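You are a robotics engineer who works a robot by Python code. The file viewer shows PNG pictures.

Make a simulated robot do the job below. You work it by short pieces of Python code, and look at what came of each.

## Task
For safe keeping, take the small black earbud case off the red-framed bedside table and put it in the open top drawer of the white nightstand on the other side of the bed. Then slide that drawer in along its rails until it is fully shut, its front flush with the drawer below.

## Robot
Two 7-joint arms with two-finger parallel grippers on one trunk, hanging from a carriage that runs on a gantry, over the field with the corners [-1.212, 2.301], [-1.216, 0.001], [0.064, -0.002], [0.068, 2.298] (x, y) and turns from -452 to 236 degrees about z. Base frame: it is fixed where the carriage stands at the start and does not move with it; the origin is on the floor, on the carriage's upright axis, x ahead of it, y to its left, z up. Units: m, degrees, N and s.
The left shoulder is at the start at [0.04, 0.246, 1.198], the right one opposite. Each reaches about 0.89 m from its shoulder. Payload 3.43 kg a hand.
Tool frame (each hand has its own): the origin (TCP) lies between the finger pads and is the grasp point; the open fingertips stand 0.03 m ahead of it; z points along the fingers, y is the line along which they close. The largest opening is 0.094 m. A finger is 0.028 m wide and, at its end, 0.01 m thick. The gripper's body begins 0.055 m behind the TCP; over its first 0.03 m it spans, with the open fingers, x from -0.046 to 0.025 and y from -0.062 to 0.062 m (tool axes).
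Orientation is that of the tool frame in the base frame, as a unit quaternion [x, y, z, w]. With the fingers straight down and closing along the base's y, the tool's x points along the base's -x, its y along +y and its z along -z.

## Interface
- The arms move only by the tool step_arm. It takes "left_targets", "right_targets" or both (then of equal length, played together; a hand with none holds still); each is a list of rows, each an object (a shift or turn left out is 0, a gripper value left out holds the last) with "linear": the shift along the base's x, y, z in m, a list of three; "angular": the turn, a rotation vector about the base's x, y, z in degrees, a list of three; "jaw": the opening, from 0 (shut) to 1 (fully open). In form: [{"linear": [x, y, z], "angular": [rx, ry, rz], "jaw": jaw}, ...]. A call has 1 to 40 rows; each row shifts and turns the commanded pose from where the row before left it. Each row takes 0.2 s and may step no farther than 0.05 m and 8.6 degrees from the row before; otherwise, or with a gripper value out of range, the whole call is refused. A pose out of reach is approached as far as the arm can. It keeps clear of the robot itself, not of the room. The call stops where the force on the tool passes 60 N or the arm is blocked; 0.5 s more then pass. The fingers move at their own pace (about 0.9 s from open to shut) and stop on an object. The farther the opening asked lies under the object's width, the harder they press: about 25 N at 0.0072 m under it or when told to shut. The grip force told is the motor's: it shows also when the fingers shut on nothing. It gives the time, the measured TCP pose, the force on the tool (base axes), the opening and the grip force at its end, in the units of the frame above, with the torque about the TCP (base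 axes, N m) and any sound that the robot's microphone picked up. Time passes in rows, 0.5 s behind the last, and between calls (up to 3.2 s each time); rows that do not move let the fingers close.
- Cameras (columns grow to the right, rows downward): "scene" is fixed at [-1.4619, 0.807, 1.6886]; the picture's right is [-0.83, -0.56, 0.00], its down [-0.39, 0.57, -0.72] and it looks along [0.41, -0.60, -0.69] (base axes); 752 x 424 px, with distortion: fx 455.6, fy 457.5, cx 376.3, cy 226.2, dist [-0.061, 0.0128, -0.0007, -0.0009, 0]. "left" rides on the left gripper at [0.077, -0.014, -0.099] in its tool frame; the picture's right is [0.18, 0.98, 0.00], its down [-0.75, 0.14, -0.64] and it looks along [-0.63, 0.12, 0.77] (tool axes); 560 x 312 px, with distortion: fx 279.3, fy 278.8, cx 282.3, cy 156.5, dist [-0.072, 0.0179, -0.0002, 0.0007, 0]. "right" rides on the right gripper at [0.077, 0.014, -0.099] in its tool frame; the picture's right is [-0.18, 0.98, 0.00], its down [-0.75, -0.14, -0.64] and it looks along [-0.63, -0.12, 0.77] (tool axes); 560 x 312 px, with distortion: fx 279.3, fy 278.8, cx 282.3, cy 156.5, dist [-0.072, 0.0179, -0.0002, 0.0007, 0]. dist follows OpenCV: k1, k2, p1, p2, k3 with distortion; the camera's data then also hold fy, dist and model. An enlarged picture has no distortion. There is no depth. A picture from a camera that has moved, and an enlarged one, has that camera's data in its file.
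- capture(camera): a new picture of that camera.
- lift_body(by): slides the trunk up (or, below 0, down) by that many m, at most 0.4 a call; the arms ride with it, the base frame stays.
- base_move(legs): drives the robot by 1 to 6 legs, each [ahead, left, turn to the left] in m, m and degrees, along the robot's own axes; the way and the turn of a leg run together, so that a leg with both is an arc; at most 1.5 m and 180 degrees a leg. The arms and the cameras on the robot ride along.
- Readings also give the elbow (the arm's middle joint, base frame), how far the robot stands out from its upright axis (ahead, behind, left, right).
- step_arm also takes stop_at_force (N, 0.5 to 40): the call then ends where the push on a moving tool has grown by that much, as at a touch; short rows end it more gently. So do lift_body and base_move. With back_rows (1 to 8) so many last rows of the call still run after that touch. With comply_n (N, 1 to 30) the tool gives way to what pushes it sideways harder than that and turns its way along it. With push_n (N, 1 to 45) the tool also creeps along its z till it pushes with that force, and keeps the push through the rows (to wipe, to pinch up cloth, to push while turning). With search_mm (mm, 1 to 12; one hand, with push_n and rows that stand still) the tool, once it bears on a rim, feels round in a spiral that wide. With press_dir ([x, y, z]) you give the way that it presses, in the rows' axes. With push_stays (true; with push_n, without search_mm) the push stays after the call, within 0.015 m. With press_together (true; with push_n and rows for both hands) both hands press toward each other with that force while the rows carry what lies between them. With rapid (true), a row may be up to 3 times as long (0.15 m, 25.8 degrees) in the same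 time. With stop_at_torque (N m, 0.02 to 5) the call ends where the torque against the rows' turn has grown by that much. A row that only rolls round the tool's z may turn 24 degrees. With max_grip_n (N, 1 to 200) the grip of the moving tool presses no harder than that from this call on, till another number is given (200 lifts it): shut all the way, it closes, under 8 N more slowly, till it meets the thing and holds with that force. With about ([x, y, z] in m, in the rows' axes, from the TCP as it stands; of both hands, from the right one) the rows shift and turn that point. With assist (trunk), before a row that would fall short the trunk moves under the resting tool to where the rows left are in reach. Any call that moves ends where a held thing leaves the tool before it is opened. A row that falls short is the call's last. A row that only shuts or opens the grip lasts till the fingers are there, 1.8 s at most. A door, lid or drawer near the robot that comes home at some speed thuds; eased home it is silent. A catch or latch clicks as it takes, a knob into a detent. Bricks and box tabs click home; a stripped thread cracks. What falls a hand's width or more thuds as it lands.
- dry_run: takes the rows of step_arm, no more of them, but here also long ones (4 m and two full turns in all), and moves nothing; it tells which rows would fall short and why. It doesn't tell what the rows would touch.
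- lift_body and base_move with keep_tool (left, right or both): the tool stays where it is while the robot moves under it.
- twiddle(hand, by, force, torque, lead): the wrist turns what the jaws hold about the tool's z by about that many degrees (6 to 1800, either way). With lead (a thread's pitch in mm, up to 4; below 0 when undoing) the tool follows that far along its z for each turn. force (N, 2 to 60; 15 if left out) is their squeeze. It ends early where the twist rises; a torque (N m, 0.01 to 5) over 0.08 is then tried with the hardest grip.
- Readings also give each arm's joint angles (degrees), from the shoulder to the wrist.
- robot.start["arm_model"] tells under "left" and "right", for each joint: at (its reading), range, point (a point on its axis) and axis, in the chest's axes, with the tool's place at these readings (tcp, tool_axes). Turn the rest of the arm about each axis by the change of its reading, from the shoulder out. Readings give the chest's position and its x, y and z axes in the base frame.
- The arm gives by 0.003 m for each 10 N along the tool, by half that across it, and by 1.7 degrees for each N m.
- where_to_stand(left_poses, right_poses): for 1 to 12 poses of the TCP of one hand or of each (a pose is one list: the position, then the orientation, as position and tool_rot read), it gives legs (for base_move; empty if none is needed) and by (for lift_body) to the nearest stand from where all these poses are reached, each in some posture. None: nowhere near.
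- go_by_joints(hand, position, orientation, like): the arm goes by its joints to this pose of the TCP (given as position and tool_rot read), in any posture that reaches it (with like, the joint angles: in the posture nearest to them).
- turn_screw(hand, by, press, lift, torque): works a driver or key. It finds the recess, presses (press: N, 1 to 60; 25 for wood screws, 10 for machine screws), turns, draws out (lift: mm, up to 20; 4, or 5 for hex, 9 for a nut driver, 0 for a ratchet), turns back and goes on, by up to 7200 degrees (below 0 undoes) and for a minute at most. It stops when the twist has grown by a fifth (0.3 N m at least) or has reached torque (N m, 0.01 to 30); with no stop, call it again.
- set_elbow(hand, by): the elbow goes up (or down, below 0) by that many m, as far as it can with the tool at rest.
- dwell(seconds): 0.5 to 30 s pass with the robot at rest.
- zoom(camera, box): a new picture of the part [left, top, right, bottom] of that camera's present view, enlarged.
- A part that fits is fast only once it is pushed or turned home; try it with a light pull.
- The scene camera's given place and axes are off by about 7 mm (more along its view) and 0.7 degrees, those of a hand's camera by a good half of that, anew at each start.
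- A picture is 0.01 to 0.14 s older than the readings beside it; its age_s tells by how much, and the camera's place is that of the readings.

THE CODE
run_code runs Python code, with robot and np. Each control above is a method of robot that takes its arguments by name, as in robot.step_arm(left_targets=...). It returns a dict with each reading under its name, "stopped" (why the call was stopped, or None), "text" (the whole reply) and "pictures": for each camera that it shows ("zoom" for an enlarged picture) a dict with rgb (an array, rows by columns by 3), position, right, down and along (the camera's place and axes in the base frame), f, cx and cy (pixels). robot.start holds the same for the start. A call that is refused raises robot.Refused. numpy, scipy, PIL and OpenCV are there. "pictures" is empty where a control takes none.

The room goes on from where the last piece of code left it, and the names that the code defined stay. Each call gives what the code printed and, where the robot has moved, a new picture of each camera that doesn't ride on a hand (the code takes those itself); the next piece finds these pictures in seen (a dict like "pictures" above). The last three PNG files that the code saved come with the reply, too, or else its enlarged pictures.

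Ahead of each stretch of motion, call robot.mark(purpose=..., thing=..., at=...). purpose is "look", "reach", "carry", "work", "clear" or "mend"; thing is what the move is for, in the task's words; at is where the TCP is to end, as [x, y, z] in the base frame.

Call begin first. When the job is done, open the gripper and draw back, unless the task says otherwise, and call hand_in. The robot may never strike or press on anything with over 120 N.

Request:
begin()

```text
The code runs in /workdir/runs/start0.
time: 0.0
left_position: [0.3192, -0.0286, 0.7888]
left_tool_rot: [-0.001, 1.0, -0.001, 0.001]
left_ft_force: [0.9, 0.1, -0.8]
left_wrist_torque: [0.01, -0.02, -0.01]
left_width: 0.0941
left_grip_force: 0.0
left_joint angles: [4.3, -0.1, -47.9, 110.7, 7.7, -113.9, 40.8]
left_elbow: [0.0844, 0.2215, 0.8627]
right_position: [0.3156, -0.3859, 0.8209]
right_tool_rot: [0.0, 1.0, -0.001, -0.001]
right_ft_force: [0.2, 0.4, -0.1]
right_wrist_torque: [0.0, 0.01, -0.01]
right_width: 0.0944
right_grip_force: 0.1
right_joint angles: [27.5, 77.4, -43.4, 124.2, -83.6, -17.9, 130.6]
right_elbow: [0.1011, -0.5692, 1.1252]
trunk travel left (down, up): [-0.431, 0.35]
robot x, y, heading: [0.0001, -0.0023, 0.1]
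stands out: [0.392, 0.094, 0.317, 0.649]
chest position: [0.0006, 0.0002, 1.1989]
chest axes: [[1.0, 0.0, 0.0], [0.0, 1.0, 0.0], [0.0, 0.0, 1.0]]
at 0 s; pictures: scene
```

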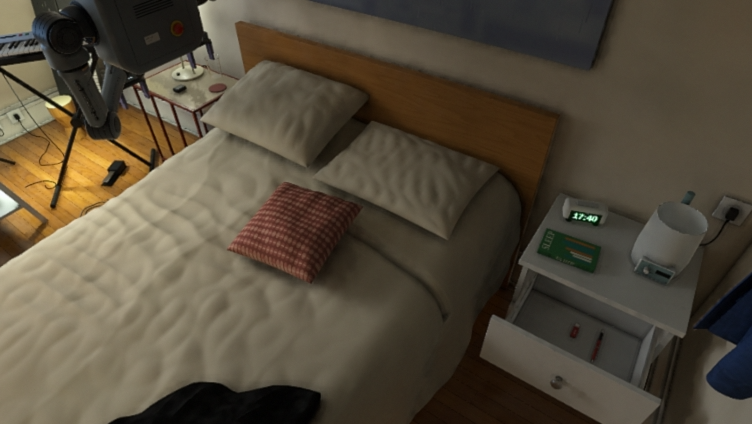

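```python
from PIL import Image
import json
print(robot.start.keys())
def save(p,name,s=1):
    im=Image.fromarray(p['rgb'])
    if s!=1: im=im.resize((im.width*s,im.height*s),Image.LANCZOS)
    im.save(name)
def info(p): return {k:(np.round(v,4).tolist() if k!='rgb' and not isinstance(v,str) else (v if k!='rgb' else v.shape)) for k,v in p.items()}
sc=robot.start['pictures']['scene']; print(info(sc))
z1=robot.zoom(camera='scene',box=[110,30,270,150]); print(z1['text']); print(info(z1['pictures']['zoom']))
save(z1['pictures']['zoom'],'z1.png')
L=robot.capture(camera='left'); R=robot.capture(camera='right')
print(info(L['pictures']['left'])); print(info(R['pictures']['right']))
save(L['pictures']['left'],'l.png',2); save(R['pictures']['right'],'r.png',2)
print(robot.start['arm_model'])
```

```text
dict_keys(['stopped', 'text', 'time', 'left_position', 'left_tool_rot', 'left_ft_force', 'left_wrist_torque', 'left_width', 'left_grip_force', 'left_joint angles', 'left_elbow', 'right_position', 'right_tool_rot', 'right_ft_force', 'right_wrist_torque', 'right_width', 'right_grip_force', 'right_joint angles', 'right_elbow', 'trunk travel left (down, up)', 'robot x, y, heading', 'stands out', 'chest position', 'chest axes', 'pictures', 'arm_model'])
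{'position': [-1.4619, 0.807, 1.6886], 'right': [-0.8262, -0.5633, 0.0], 'down': [-0.3896, 0.5714, -0.7223], 'along': [0.4069, -0.5968, -0.6915], 'f': 455.6, 'cx': 376.3, 'cy': 226.2, 'fy': 457.5, 'dist': [-0.061, 0.0128, -0.0007, -0.0009, 0.0], 'model': 'radial', 'age_s': 0.066, 'rgb': (424, 752, 3)}
3.37 times; it has an f, cx and cy of its own
{'position': [-1.4619, 0.807, 1.6886], 'right': [-0.8262, -0.5633, 0.0], 'down': [-0.3896, 0.5714, -0.7223], 'along': [0.4069, -0.5968, -0.6915], 'f': 1535.8, 'cx': 1017.2, 'cy': 677.2, 'age_s': 0.066, 'rgb': (421, 752, 3)}
{'position': [0.2404, -0.0432, 0.8879], 'right': [-0.1836, 0.983, -0.0008], 'down': [0.7535, 0.1413, 0.6422], 'along': [0.6314, 0.1173, -0.7665], 'f': 279.3, 'cx': 282.3, 'cy': 156.5, 'fy': 278.8, 'dist': [-0.072, 0.0179, -0.0002, 0.0007, 0.0], 'model': 'radial', 'age_s': 0.032, 'rgb': (312, 560, 3)}
{'position': [0.2378, -0.3724, 0.9204], 'right': [0.1833, 0.983, -0.0005], 'down': [0.7526, -0.14, 0.6434], 'along': [0.6324, -0.1183, -0.7655], 'f': 279.3, 'cx': 282.3, 'cy': 156.5, 'fy': 278.8, 'dist': [-0.072, 0.0179, -0.0002, 0.0007, 0.0], 'model': 'radial', 'age_s': 0.019, 'rgb': (312, 560, 3)}
{'left': {'at': [4.27, -0.1, -47.87, 110.74, 7.67, -113.87, 40.76], 'range': [[-66.0, 170.0], [-23.0, 147.0], [-147.0, 147.0], [2.0, 144.0], [-84.0, 84.0], [-115.0, 115.0], [-172.0, 172.0]], 'point': [[0.04, 0.1732, 0.0], [0.04, 0.2462, 0.0], [0.0476, 0.246, -0.1013], [0.0861, 0.2224, -0.3362], [0.2653, 0.018, -0.2513], [0.3194, -0.0286, -0.2197], [0.3194, -0.0286, -0.2747]], 'axis': [[0.0, -1.0, 0.0], [0.9972, 0.0, 0.0744], [-0.0744, 0.0017, 0.9972], [-0.7396, -0.6709, -0.054], [-0.3065, 0.2642, 0.9145], [-0.6529, -0.7574, 0.0], [0.0001, -0.0001, 1.0]], 'slides': [False, False, False, False, False, False, False], 'tcp':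 [0.3194, -0.0286, -0.4097], 'tool_axes': [[-1.0, 0.0001, 0.0001], [0.0001, 1.0, 0.0001], [-0.0001, 0.0001, -1.0]]}, 'right': {'at': [27.51, 77.42, -43.4, 124.24, -83.65, -17.86, 130.6], 'range': [[-66.0, 170.0], [-23.0, 147.0], [-147.0, 147.0], [2.0, 144.0], [-84.0, 84.0], [-115.0, 115.0], [-172.0, 172.0]], 'point': [[0.04, -0.1732, 0.0], [0.04, -0.2462, 0.0], [0.0502, -0.3454, -0.0196], [0.1039, -0.5722, -0.0735], [0.3305, -0.4043, -0.113], [0.315, -0.3862, -0.1874], [0.315, -0.3862, -0.2424]], 'axis': [[0.0, -1.0, 0.0], [-0.8869, 0.0, -0.4619], [0.1006, -0.976, -0.1932], [0.2819, -0.1583, 0.9463], [0.62, -0.7226, -0.3056], [0.7589, 0.6512, -0.0002], [0.0006, -0.0011, -1.0]], 'slides': [False, False, False, False, False, False, False], 'tcp': [0.3151, -0.3864, -0.3774], 'tool_axes': [[-1.0, -0.0006, -0.0006], [-0.0006, 1.0, -0.0011], [0.0006, -0.0011, -1.0]]}}
at 0 s; pictures: z1.png, l.png, r.png
```

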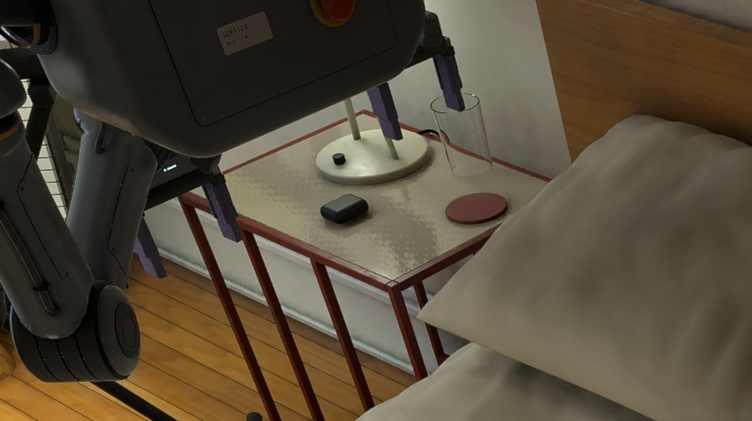

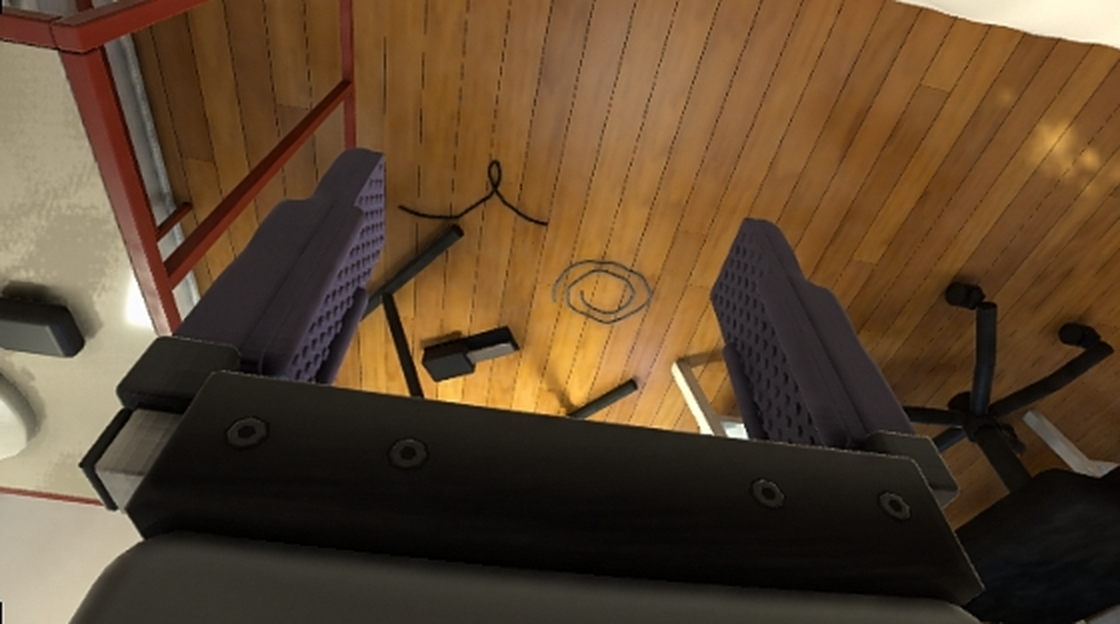

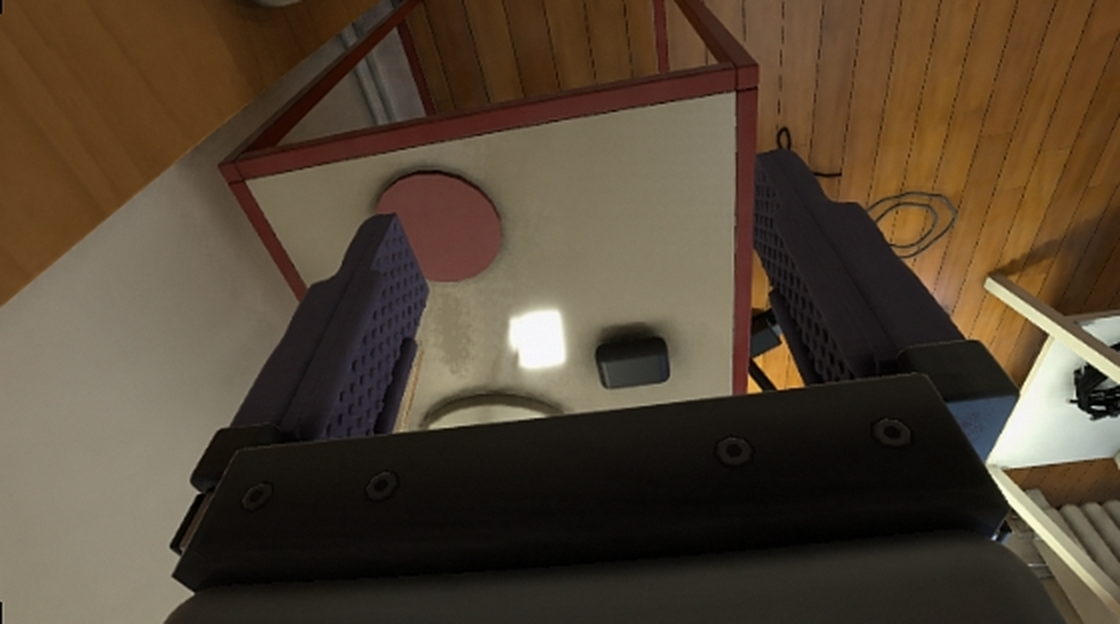

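```python
import cv2
from scipy.spatial.transform import Rotation as Rot
def ray(p,u,v):
    f=p['f'];fy=p.get('fy',f)
    K=np.array([[f,0,p['cx']],[0,fy,p['cy']],[0,0,1.]])
    d=np.array(p.get('dist',[0,0,0,0,0]),float)
    x,y=cv2.undistortPoints(np.array([[[u,v]]],float),K,d)[0,0]
    r=np.array(p['right'])*x+np.array(p['down'])*y+np.array(p['along'])
    return np.array(p['position'],float),r/np.linalg.norm(r)
def proj(p,X):
    X=np.atleast_2d(X)-np.array(p['position'])
    c=np.stack([X@np.array(p['right']),X@np.array(p['down']),X@np.array(p['along'])],1)
    f=p['f'];fy=p.get('fy',f)
    K=np.array([[f,0,p['cx']],[0,fy,p['cy']],[0,0,1.]])
    d=np.array(p.get('dist',[0,0,0,0,0]),float)
    return cv2.projectPoints(c,np.zeros(3),np.zeros(3),K,d)[0][:,0]
def onz(p,u,v,z):
    o,r=ray(p,u,v); return o+r*(z-o[2])/r[2]
def onplane(p,u,v,ax,val):
    o,r=ray(p,u,v); return o+r*(val-o[ax])/r[ax]
def tri(*obs):
    A=np.zeros((3,3));b=np.zeros(3);rs=[]
    for p,u,v in obs:
        o,r=ray(p,u,v);M=np.eye(3)-np.outer(r,r);A+=M;b+=M@o;rs.append((o,M))
    X=np.linalg.solve(A,b)
    return np.round(X,4),[round(float(np.linalg.norm(M@(X-o))),4) for o,M in rs]
L0=L['pictures']['left'];R0=R['pictures']['right'];Z1=z1['pictures']['zoom']
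print(tri((Z1,344,205),(R0,316,182)))
print('corner',tri((Z1,394,284),(R0,373,37),(L0,35,17)))
print('coaster',tri((Z1,476,206),(R0,219.5,113)))
a=robot.zoom(camera='right',box=[270,140,362,210])['pictures']['zoom'];save(a,'a.png');ZR=a
b=robot.zoom(camera='scene',box=[150,62,230,112])['pictures']['zoom'];save(b,'b.png');Z2=b
c=robot.zoom(camera='scene',box=[470,170,752,424])['pictures']['zoom'];save(c,'c.png');Z3=c
print(info(ZR),info(Z2),info(Z3))
```

```text
(array([ 0.5366, -0.3765,  0.6312]), [0.0021, 0.0021])
corner (array([ 0.349 , -0.29  ,  0.5949]), [0.0102, 0.0021, 0.0098])
coaster (array([ 0.3955, -0.4874,  0.6236]), [0.0072, 0.0072])
{'position': [0.2378, -0.3724, 0.9204], 'right': [0.1833, 0.983, -0.0005], 'down': [0.7526, -0.14, 0.6434], 'along': [0.6324, -0.1183, -0.7655], 'f': 1232.6, 'cx': 129.9, 'cy': 73.4, 'age_s': 0.019, 'rgb': (312, 560, 3)} {'position': [-1.4619, 0.807, 1.6886], 'right': [-0.8262, -0.5633, 0.0], 'down': [-0.3896, 0.5714, -0.7223], 'along': [0.4069, -0.5968, -0.6915], 'f': 3675.2, 'cx': 1902.0, 'cy': 1345.9, 'age_s': 0.066, 'rgb': (421, 752, 3)} {'position': [-1.4619, 0.807, 1.6886], 'right': [-0.8262, -0.5633, 0.0], 'down': [-0.3896, 0.5714, -0.7223], 'along': [0.4069, -0.5968, -0.6915], 'f': 721.6, 'cx': 79.8, 'cy': 91.9, 'age_s': 0.066, 'rgb': (421, 752, 3)}
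at 0 s; pictures: a.png, b.png, c.png
```

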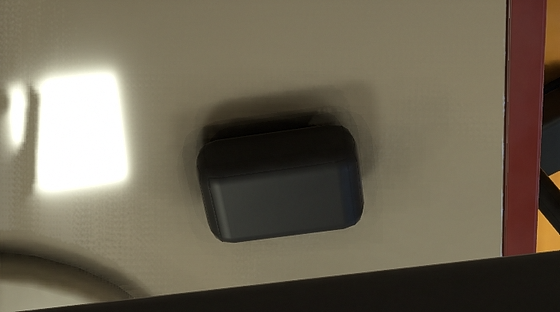

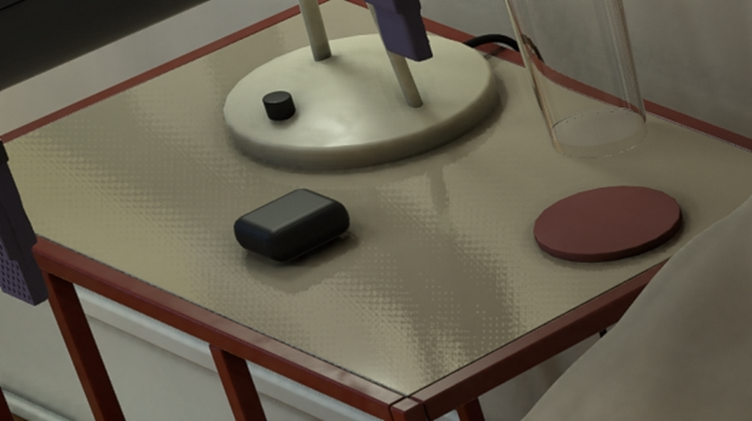

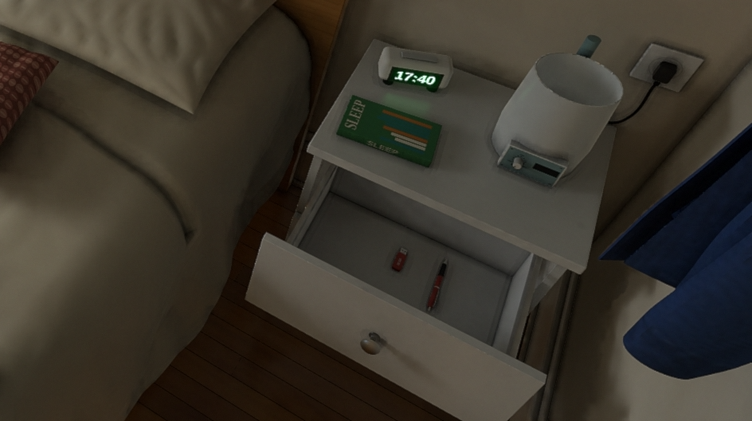

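```python
a=robot.zoom(camera='scene',box=[0,0,300,170])['pictures']['zoom'];save(a,'a.png',2);Z4=a
b=robot.zoom(camera='left',box=[0,0,150,84])['pictures']['zoom'];save(b,'b.png',2);ZL1=b
c=robot.zoom(camera='left',box=[0,120,150,204])['pictures']['zoom'];save(c,'c.png',2);ZL2=c
```

```text
at 0 s; pictures: a.png, b.png, c.png
```

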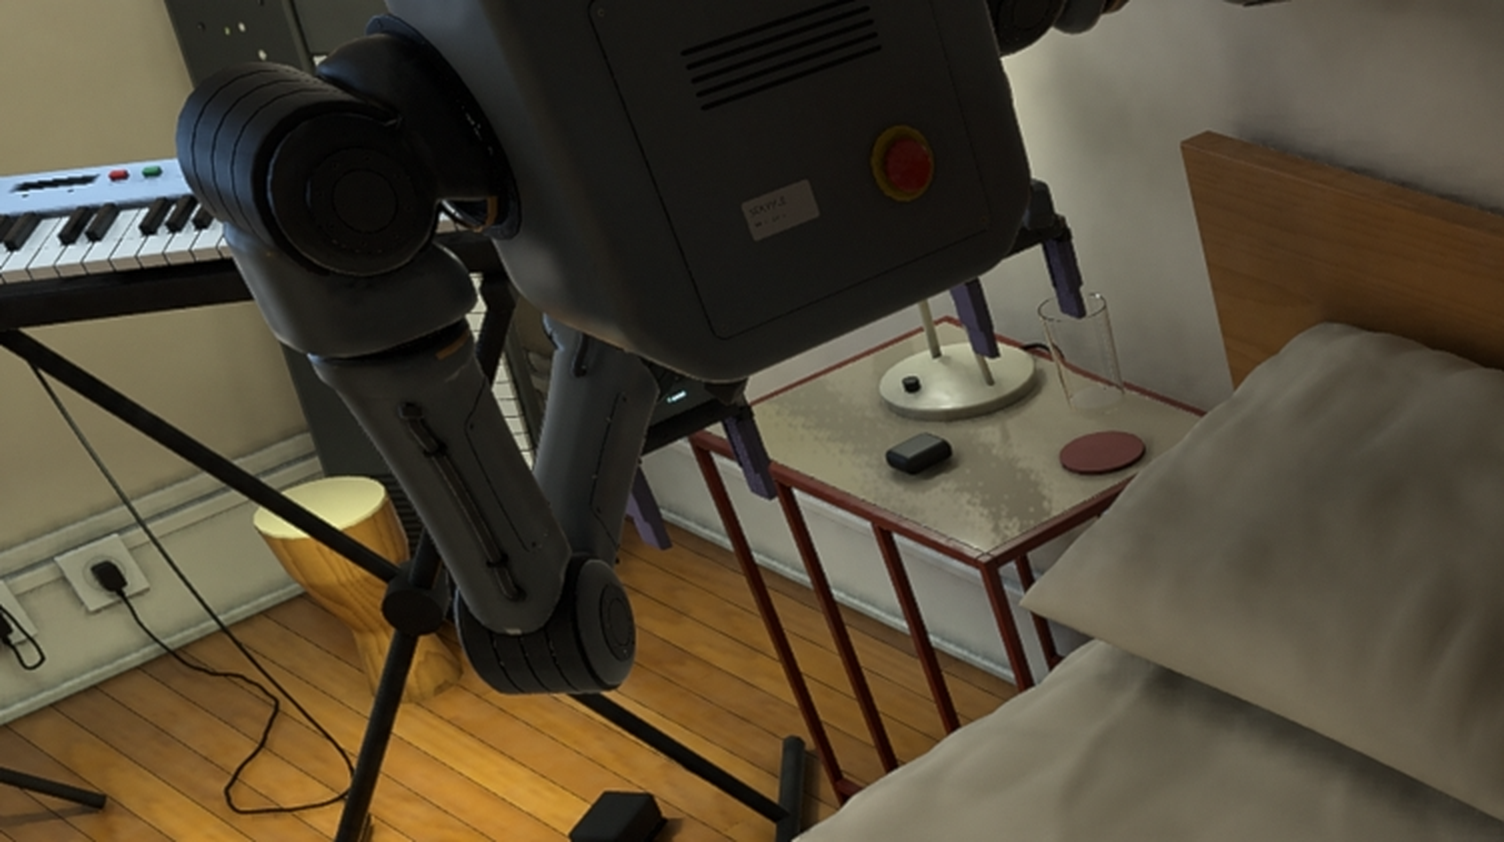

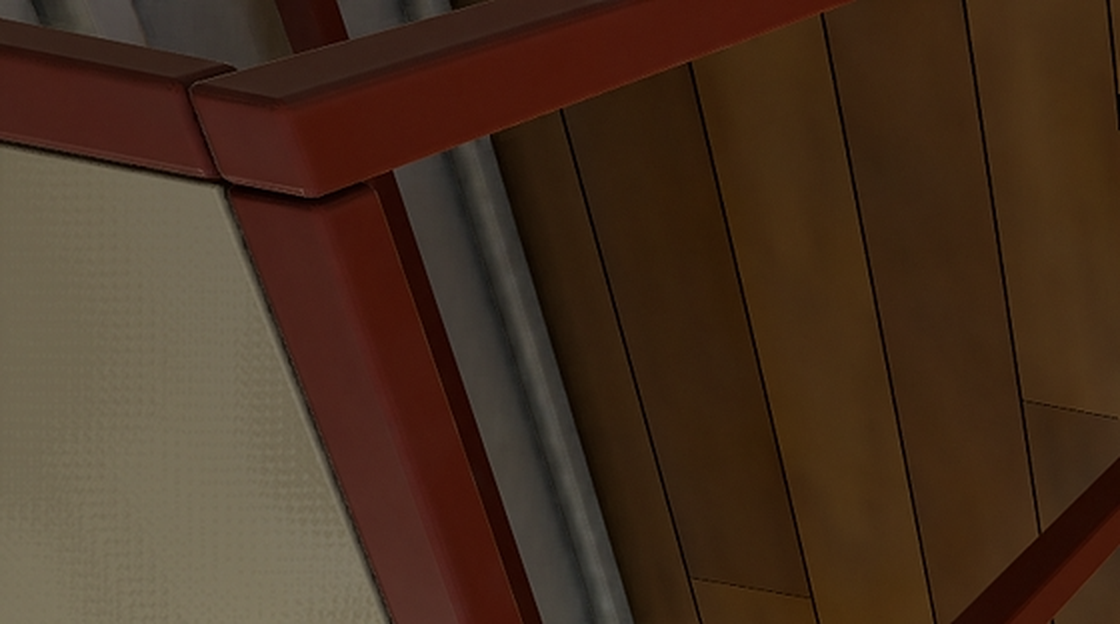

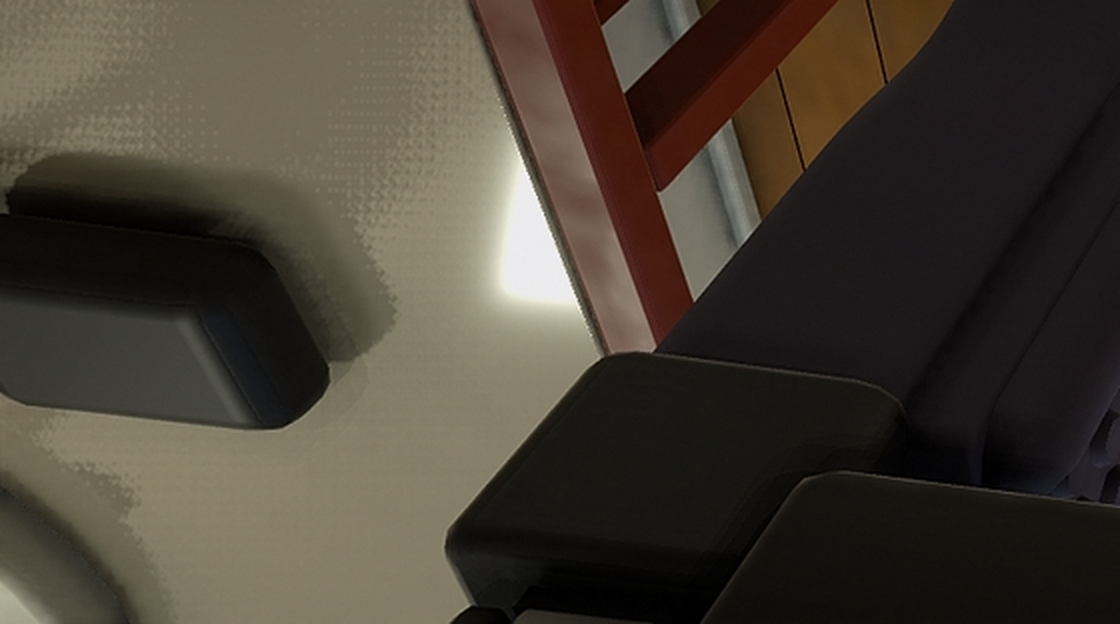

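```python
a=robot.zoom(camera='right',box=[320,10,420,66])['pictures']['zoom'];save(a,'a.png',2);ZR2=a
b=robot.zoom(camera='right',box=[280,150,352,206])['pictures']['zoom'];save(b,'b.png',2);ZR3=b
c=robot.zoom(camera='scene',box=[140,0,260,68])['pictures']['zoom'];save(c,'c.png',2);Z5=c
```

```text
at 0 s; pictures: a.png, b.png, c.png
```

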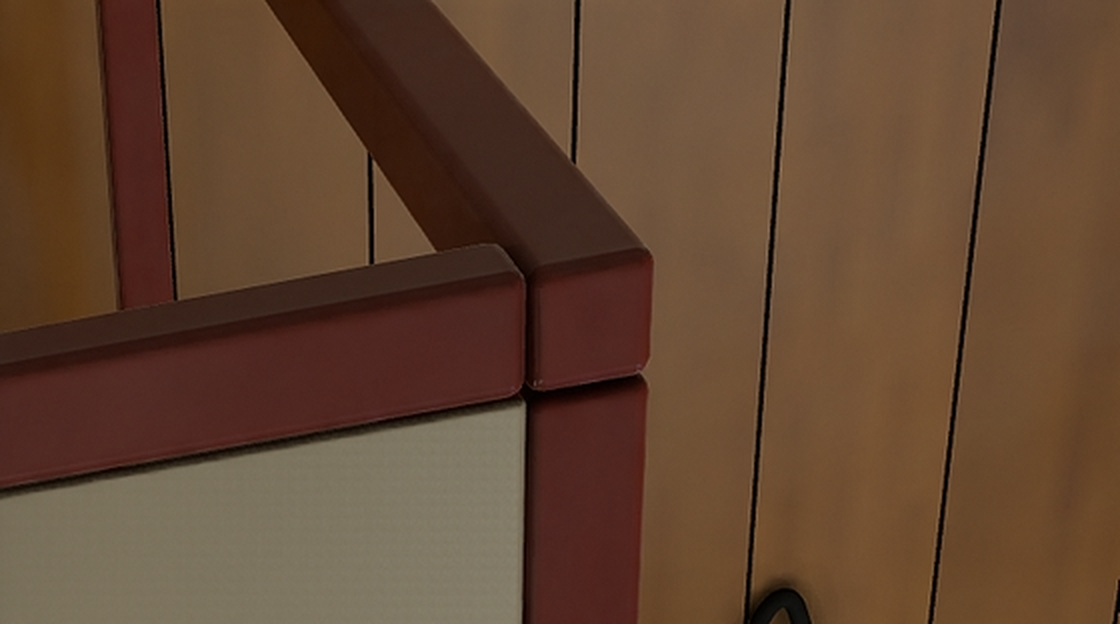

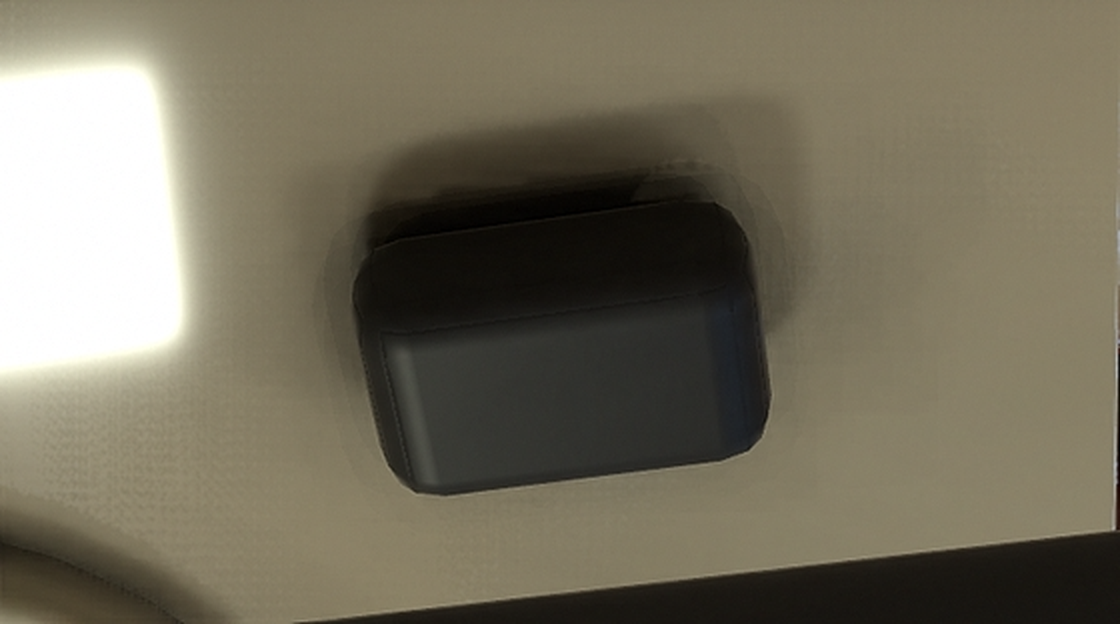

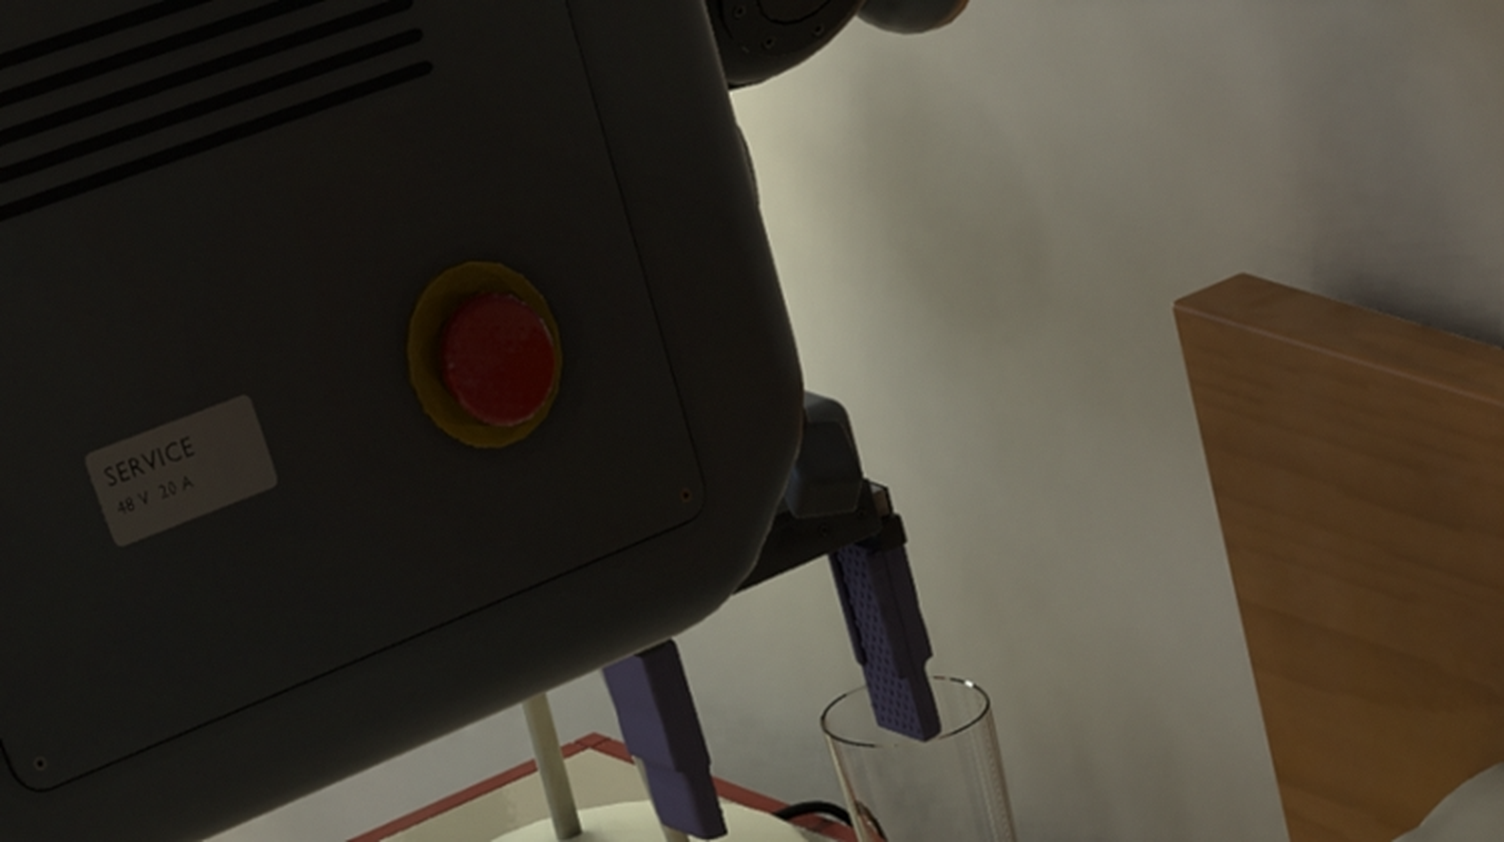

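```python
print('inner corner',tri((ZL1,224/2,184/2),(ZR2,525/2,398/2)))
print('inner corner +scene',tri((ZL1,224/2,184/2),(ZR2,525/2,398/2),(Z2,409,397)))
print('outer corner',tri((ZL1,285/2,100/2),(ZR2,652/2,255/2)))
# case top corners (+y side)
print('case near +y',tri((ZL2,190/2,312/2),(ZR3,722/2,296/2)))
print('case far +y',tri((ZL2,255/2,427/2),(ZR3,735/2,458/2)))
zt=0.62
for n,(u,v) in dict(lampL=(224,115),lampR=(497,80),lampF=(340,160),lampB=(370,35),stalk1=(321,57),stalk2=(414,104),knob=(279,115),glass=(598,135),coaster=(608,220),case=(292,228),inner=(409,397)).items():
    print(n,onz(Z2,u,v,zt+ (0.018 if n[:4] in('lamp','stal','knob') else 0.012 if n=='case' else 0)).round(3))
```

```text
inner corner (array([ 0.3608, -0.2933,  0.5869]), [0.0016, 0.0016])
inner corner +scene (array([ 0.3573, -0.2965,  0.5957]), [0.0084, 0.0021, 0.009])
outer corner (array([ 0.3474, -0.2799,  0.5868]), [0.0021, 0.0021])
case near +y (array([ 0.547 , -0.3541,  0.6102]), [0.0008, 0.0008])
case far +y (array([ 0.5798, -0.3547,  0.6104]), [0.0011, 0.0011])
lampL [ 0.675 -0.434  0.638]
lampR [ 0.572 -0.565  0.638]
lampF [ 0.563 -0.435  0.638]
lampB [ 0.694 -0.563  0.638]
stalk1 [ 0.693 -0.523  0.638]
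stalk2 [ 0.588 -0.512  0.638]
knob [ 0.646 -0.454  0.638]
glass [ 0.49  -0.572  0.62 ]
coaster [ 0.395 -0.496  0.62 ]
case [ 0.525 -0.366  0.632]
inner [ 0.322 -0.284  0.62 ]
at 0 s; pictures: none, as the robot has not moved
```

```python
def bright(p,name,s=2,g=0.6):
    im=(255*(p['rgb']/255.)**g).astype(np.uint8)
    im=Image.fromarray(im); im=im.resize((im.width*s,im.height*s),Image.LANCZOS); im.save(name)
a=robot.zoom(camera='scene',box=[470,260,752,424])['pictures']['zoom'];bright(a,'a.png');Z6=a
b=robot.zoom(camera='scene',box=[480,170,752,330])['pictures']['zoom'];bright(b,'b.png');Z7=b
bright(sc,'c.png')
# mirrored light
print(tri((R0,536/2,338/2),(L0,150/2,292/2)))
```

```text
(array([ 0.786 , -0.5182,  0.3066]), [0.0007, 0.0007])
at 0 s; pictures: a.png, b.png, c.png
```

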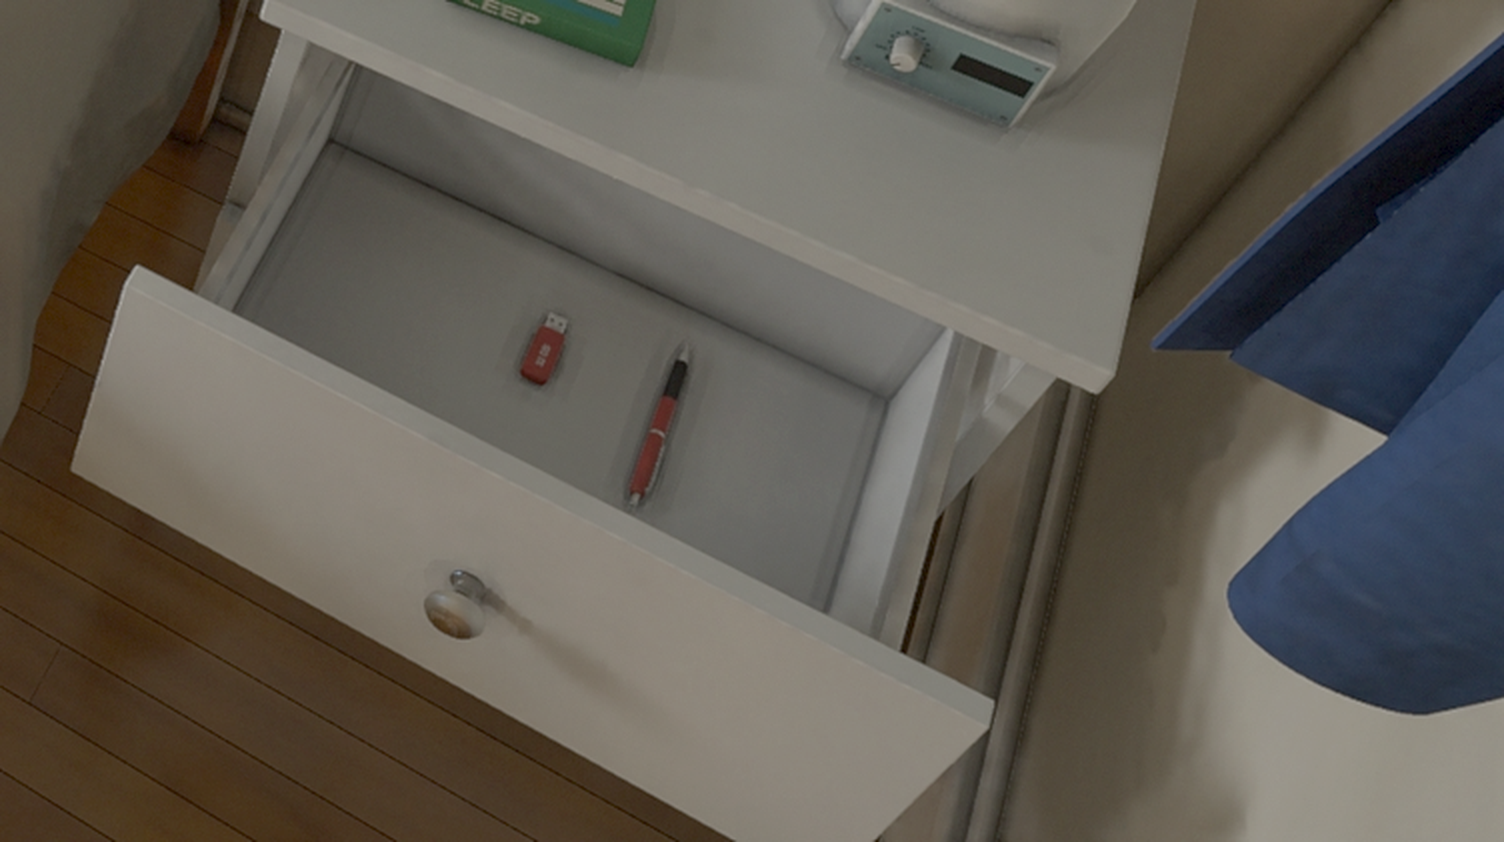

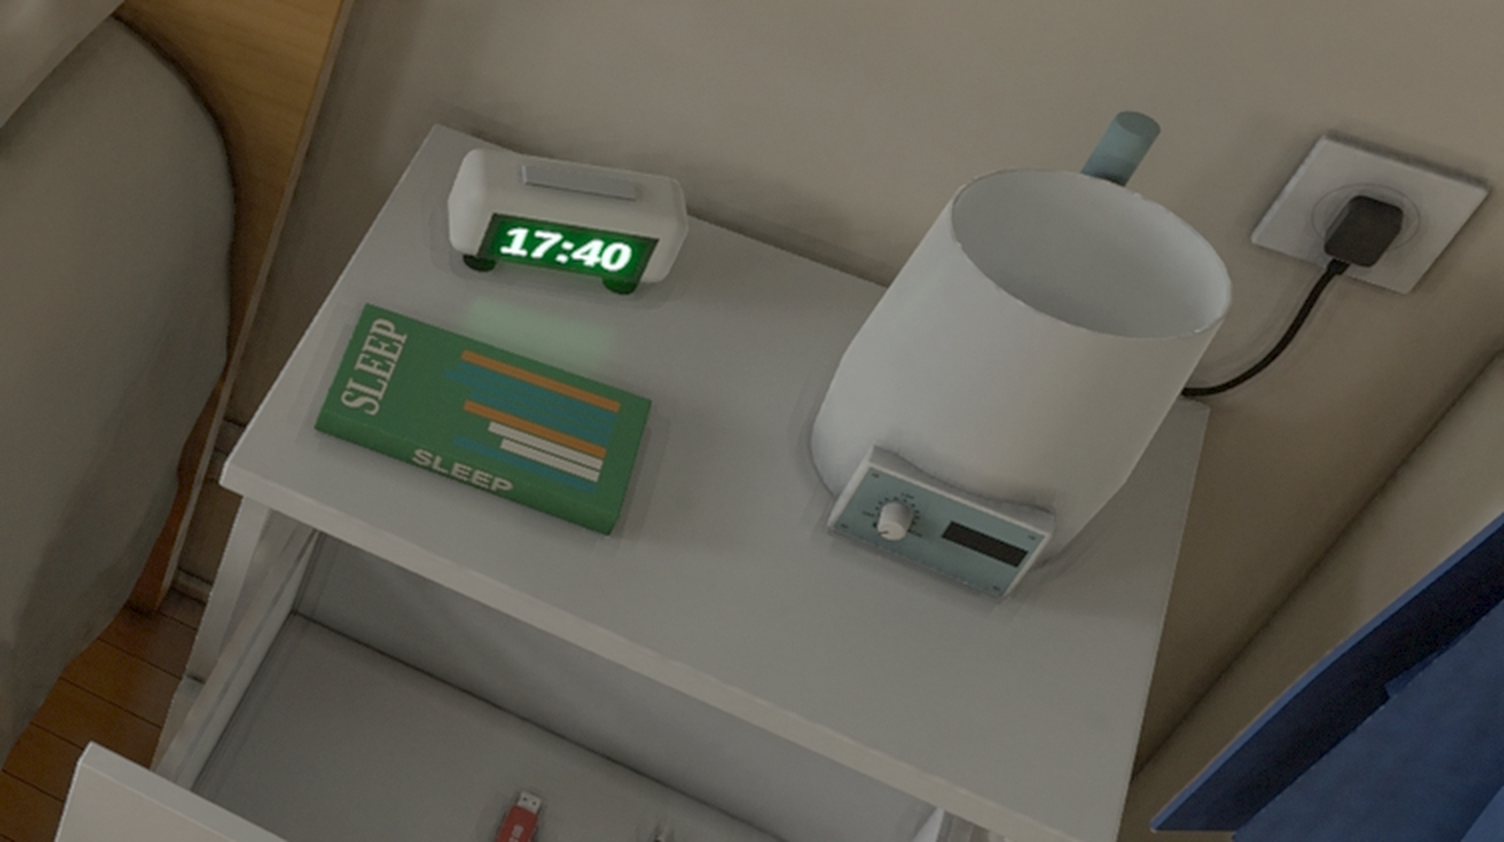

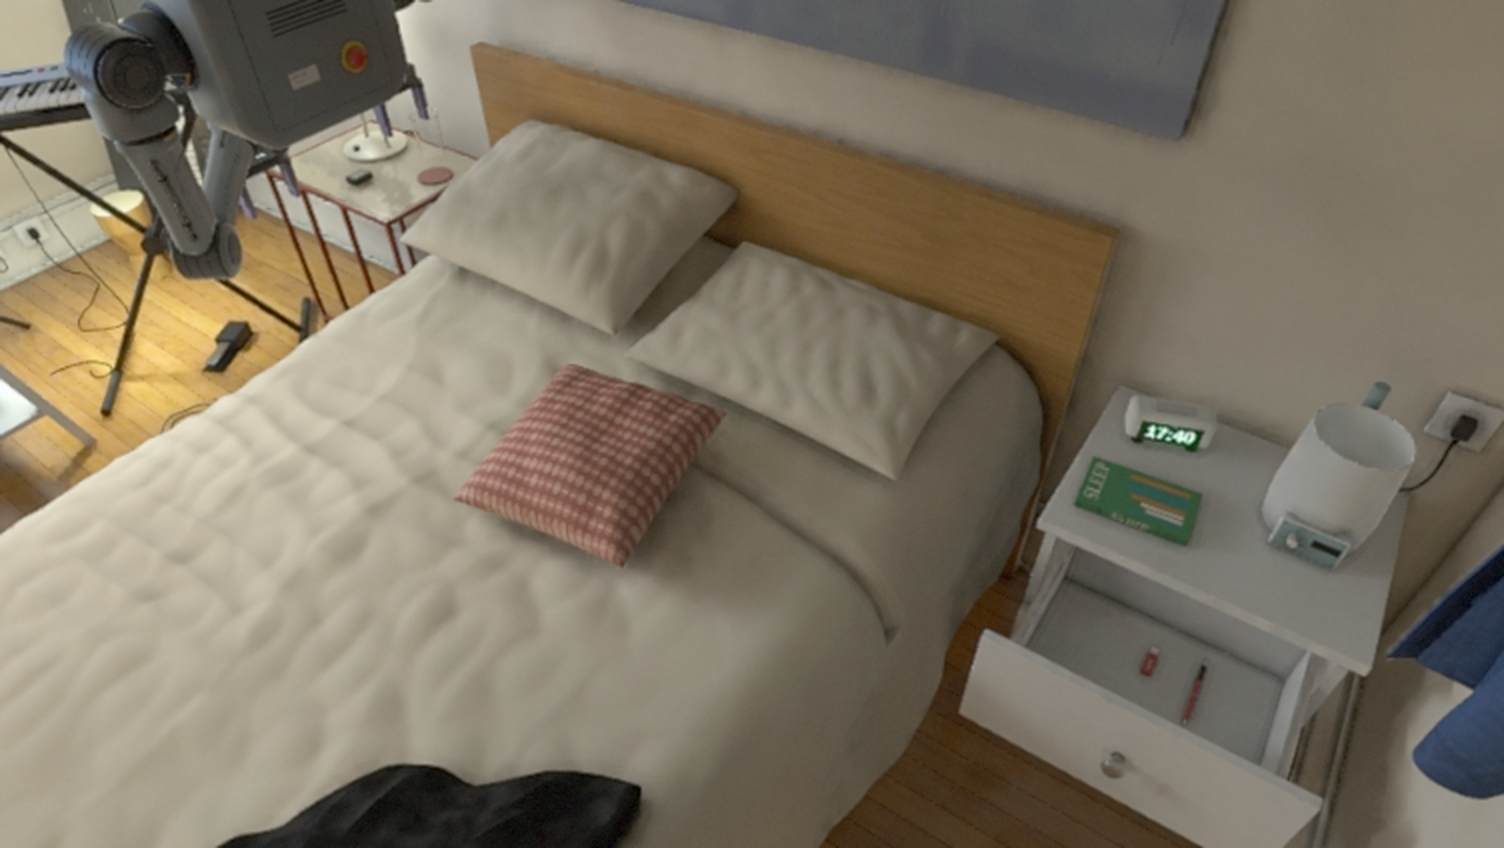

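```python
print('light corner',tri((R0,516/2,368/2),(ZL2,503/2,298/2)))
from scipy.optimize import least_squares
# known points seen in the scene camera
kp=[(Z2,409,397,[0.3608,-0.2933,0.587]),(Z2,291,210,[0.564,-0.378,0.610]),
    (Z5,915/2,733/2,[0.3156,-0.3859-0.05,0.791]),(Z5,705/2,838/2,[0.3156,-0.3859+0.054,0.791]),
    (Z4,765/2,497/2,[0.3192,-0.0286-0.05,0.759]),(Z4,657/2,548/2,[0.3192,-0.0286+0.054,0.759])]
# lines with known direction
kl=[(Z6,(137/2,265/2),(995/2,700/2),0),(Z7,(437/2,123/2),(1208/2,405/2),0),(Z7,(437/2,123/2),(225/2,462/2),1),(Z7,(1208/2,405/2),(1120/2,835/2),1),
    (Z6,(265/2,0),(1114/2,373/2),0),(Z6,(130/2,278/2),(72/2,468/2),2),(sc,(472/2,47/2),(1116/2,237/2),0)]
def fix(p,x):
    q=dict(p);Rm=Rot.from_rotvec(x[:3]).as_matrix()
    for k in('right','down','along'): q[k]=Rm@np.array(p[k])
    q['position']=np.array(p['position'])+x[3:6]; return q
def res(x):
    r=[]
    for p,u,v,X in kp:
        o,d=ray(fix(p,x),u,v);w=np.array(X)-o;r+=list((w-d*(w@d))/0.004)
    for p,a,b,ax in kl:
        q=fix(p,x);n=np.cross(ray(q,*a)[1],ray(q,*b)[1]);n/=np.linalg.norm(n)
        e=np.eye(3)[ax]; e=Rot.from_rotvec([0,0,x[6]]).apply(e)
        r.append(n@e/0.005)
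    r+=list(x[:3]/0.012)+list(x[3:6]/0.007)+[x[6]/0.01]
    return np.array(r)
s=least_squares(res,np.zeros(7));xs=s.x;print(np.degrees(xs[:3]),xs[3:6],np.degrees(xs[6]),res(xs).round(1))
F=lambda p:fix(p,xs)
print('headboard foot',onz(F(Z6),195/2,140/2,0))
print('skirting',onz(F(Z6),235/2,125/2,0),'side skirting',onz(F(Z6),905/2,640/2,0),onz(F(Z6),940/2,520/2,0))
for h in(0.5,0.55,0.6,0.65):
    print(h,[onz(F(p),u/2,v/2,h).round(3).tolist()[:2] for p,u,v in[(Z7,437,123),(Z7,1208,405),(Z7,225,462),(Z6,1114,373)]], [onz(F(p),u/2,v/2,h-0.025).round(3).tolist()[:2] for p,u,v in[(Z6,130,278),(Z6,988,725)]])
```

```text
light corner (array([ 0.8462, -0.5636,  0.3052]), [0.0021, 0.0021])
[0.33807458 0.06058606 0.17981068] [ 0.00097483 -0.0014166  -0.0029953 ] -0.010380218090395084 [ 0.1  0.3 -0.1 -0.1  0.2 -0.4  0.1  0.5 -0.5  0.4  0.4  0.2 -0.1 -0.4
  0.2 -0.3 -1.1  0.4 -0.   0.1 -1.2  0.5 -0.7  0.3 -0.5  0.5  0.1  0.3
  0.1 -0.2 -0.4 -0. ]
headboard foot [-1.20834333e+00 -6.22178991e-01  2.22044605e-16]
skirting [-1.23298645 -0.66113056  0.        ] side skirting [-1.87406846e+00 -4.69824262e-01 -2.22044605e-16] [-1.87648347 -0.59766196  0.        ]
0.5 [[-1.276, -0.789], [-1.823, -0.789], [-1.274, -0.348], [-1.822, -0.348]] [[-1.29, -0.089], [-1.806, -0.084]]
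0.55 [[-1.284, -0.722], [-1.808, -0.721], [-1.281, -0.3], [-1.807, -0.299]] [[-1.297, -0.052], [-1.792, -0.047]]
0.6 [[-1.292, -0.655], [-1.793, -0.654], [-1.289, -0.251], [-1.792, -0.251]] [[-1.304, -0.015], [-1.777, -0.01]]
0.65 [[-1.3, -0.587], [-1.777, -0.587], [-1.297, -0.202], [-1.776, -0.202]] [[-1.311, 0.022], [-1.763, 0.027]]
at 0 s; pictures: none, as the robot has not moved
```

```python
zt=0.587
for n,(u,v) in dict(lampL=(224,115),lampR=(497,80),stalk1=(321,57),stalk2=(414,104),knob=(279,115),glass=(598,135),coaster=(608,220)).items():
    print(n,onz(F(Z2),u,v,zt+ (0.018 if n[:4] in('lamp','stal','knob') else 0)).round(3))
print('far corner',onz(F(Z5),597/2,735/2,zt))
for u,v in[(395,345),(722,296),(735,458),(425,492)]: print('case top',onz(ZR3,u/2,v/2,0.610).round(4))
for u,v in[(375,250),(715,203)]: print('case bottom',onz(ZR3,u/2,v/2,0.590).round(4))
for u,v in[(420,145),(790,100)]: print('shadow',onz(ZR3,u/2,v/2,zt).round(4))
for u,v in[(20,165),(300,175),(397,310)]: print('shadowL',onz(ZL2,u/2,v/2,zt).round(4))
for x in(0.3,0.5,0.67,0.8): print('sliver',onplane(F(Z5),745/2,160/2,0,x).round(3))
a=robot.zoom(camera='right',box=[110,60,390,230])['pictures']['zoom'];ZR4=a
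im=np.clip((a['rgb'].astype(float)-70)*2.6,0,255).astype(np.uint8);Image.fromarray(im).resize((1120,624),Image.LANCZOS).save('a.png')
b=robot.zoom(camera='scene',box=[170,0,230,34])['pictures']['zoom'];bright(b,'b.png',1);Z8=b
c=robot.zoom(camera='left',box=[0,150,120,312])['pictures']['zoom'];bright(c,'c.png',2,0.8)
d=robot.dry_run(right_targets=[{'linear':[0.17,0.008,-0.1],'angular':[0,-22,0]},{'linear':[0.08,0,-0.115]}]);print(d['text'],d.keys())
```

```text
lampL [ 0.72  -0.446  0.605]
lampR [ 0.614 -0.579  0.605]
stalk1 [ 0.738 -0.537  0.605]
stalk2 [ 0.631 -0.526  0.605]
knob [ 0.691 -0.466  0.605]
glass [ 0.53  -0.586  0.587]
coaster [ 0.434 -0.51   0.587]
far corner [ 0.85071983 -0.63667731  0.587     ]
case top [ 0.5495 -0.4004  0.61  ]
case top [ 0.5482 -0.354   0.61  ]
case top [ 0.5818 -0.3546  0.61  ]
case top [ 0.5808 -0.4003  0.61  ]
case bottom [ 0.5494 -0.4023  0.59  ]
case bottom [ 0.5492 -0.3525  0.59  ]
shadow [ 0.5329 -0.3932  0.587 ]
shadow [ 0.534  -0.3403  0.587 ]
shadowL [ 0.5347 -0.396   0.587 ]
shadowL [ 0.5272 -0.3419  0.587 ]
shadowL [ 0.5626 -0.3358  0.587 ]
sliver [ 0.3   -0.419  1.015]
sliver [ 0.5   -0.558  0.939]
sliver [ 0.67  -0.676  0.874]
sliver [ 0.8   -0.767  0.825]
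every row is in reach dict_keys(['stopped', 'text', 'every row is in reach', 'pictures'])
at 0 s; pictures: scene, a.png, b.png, c.png
```

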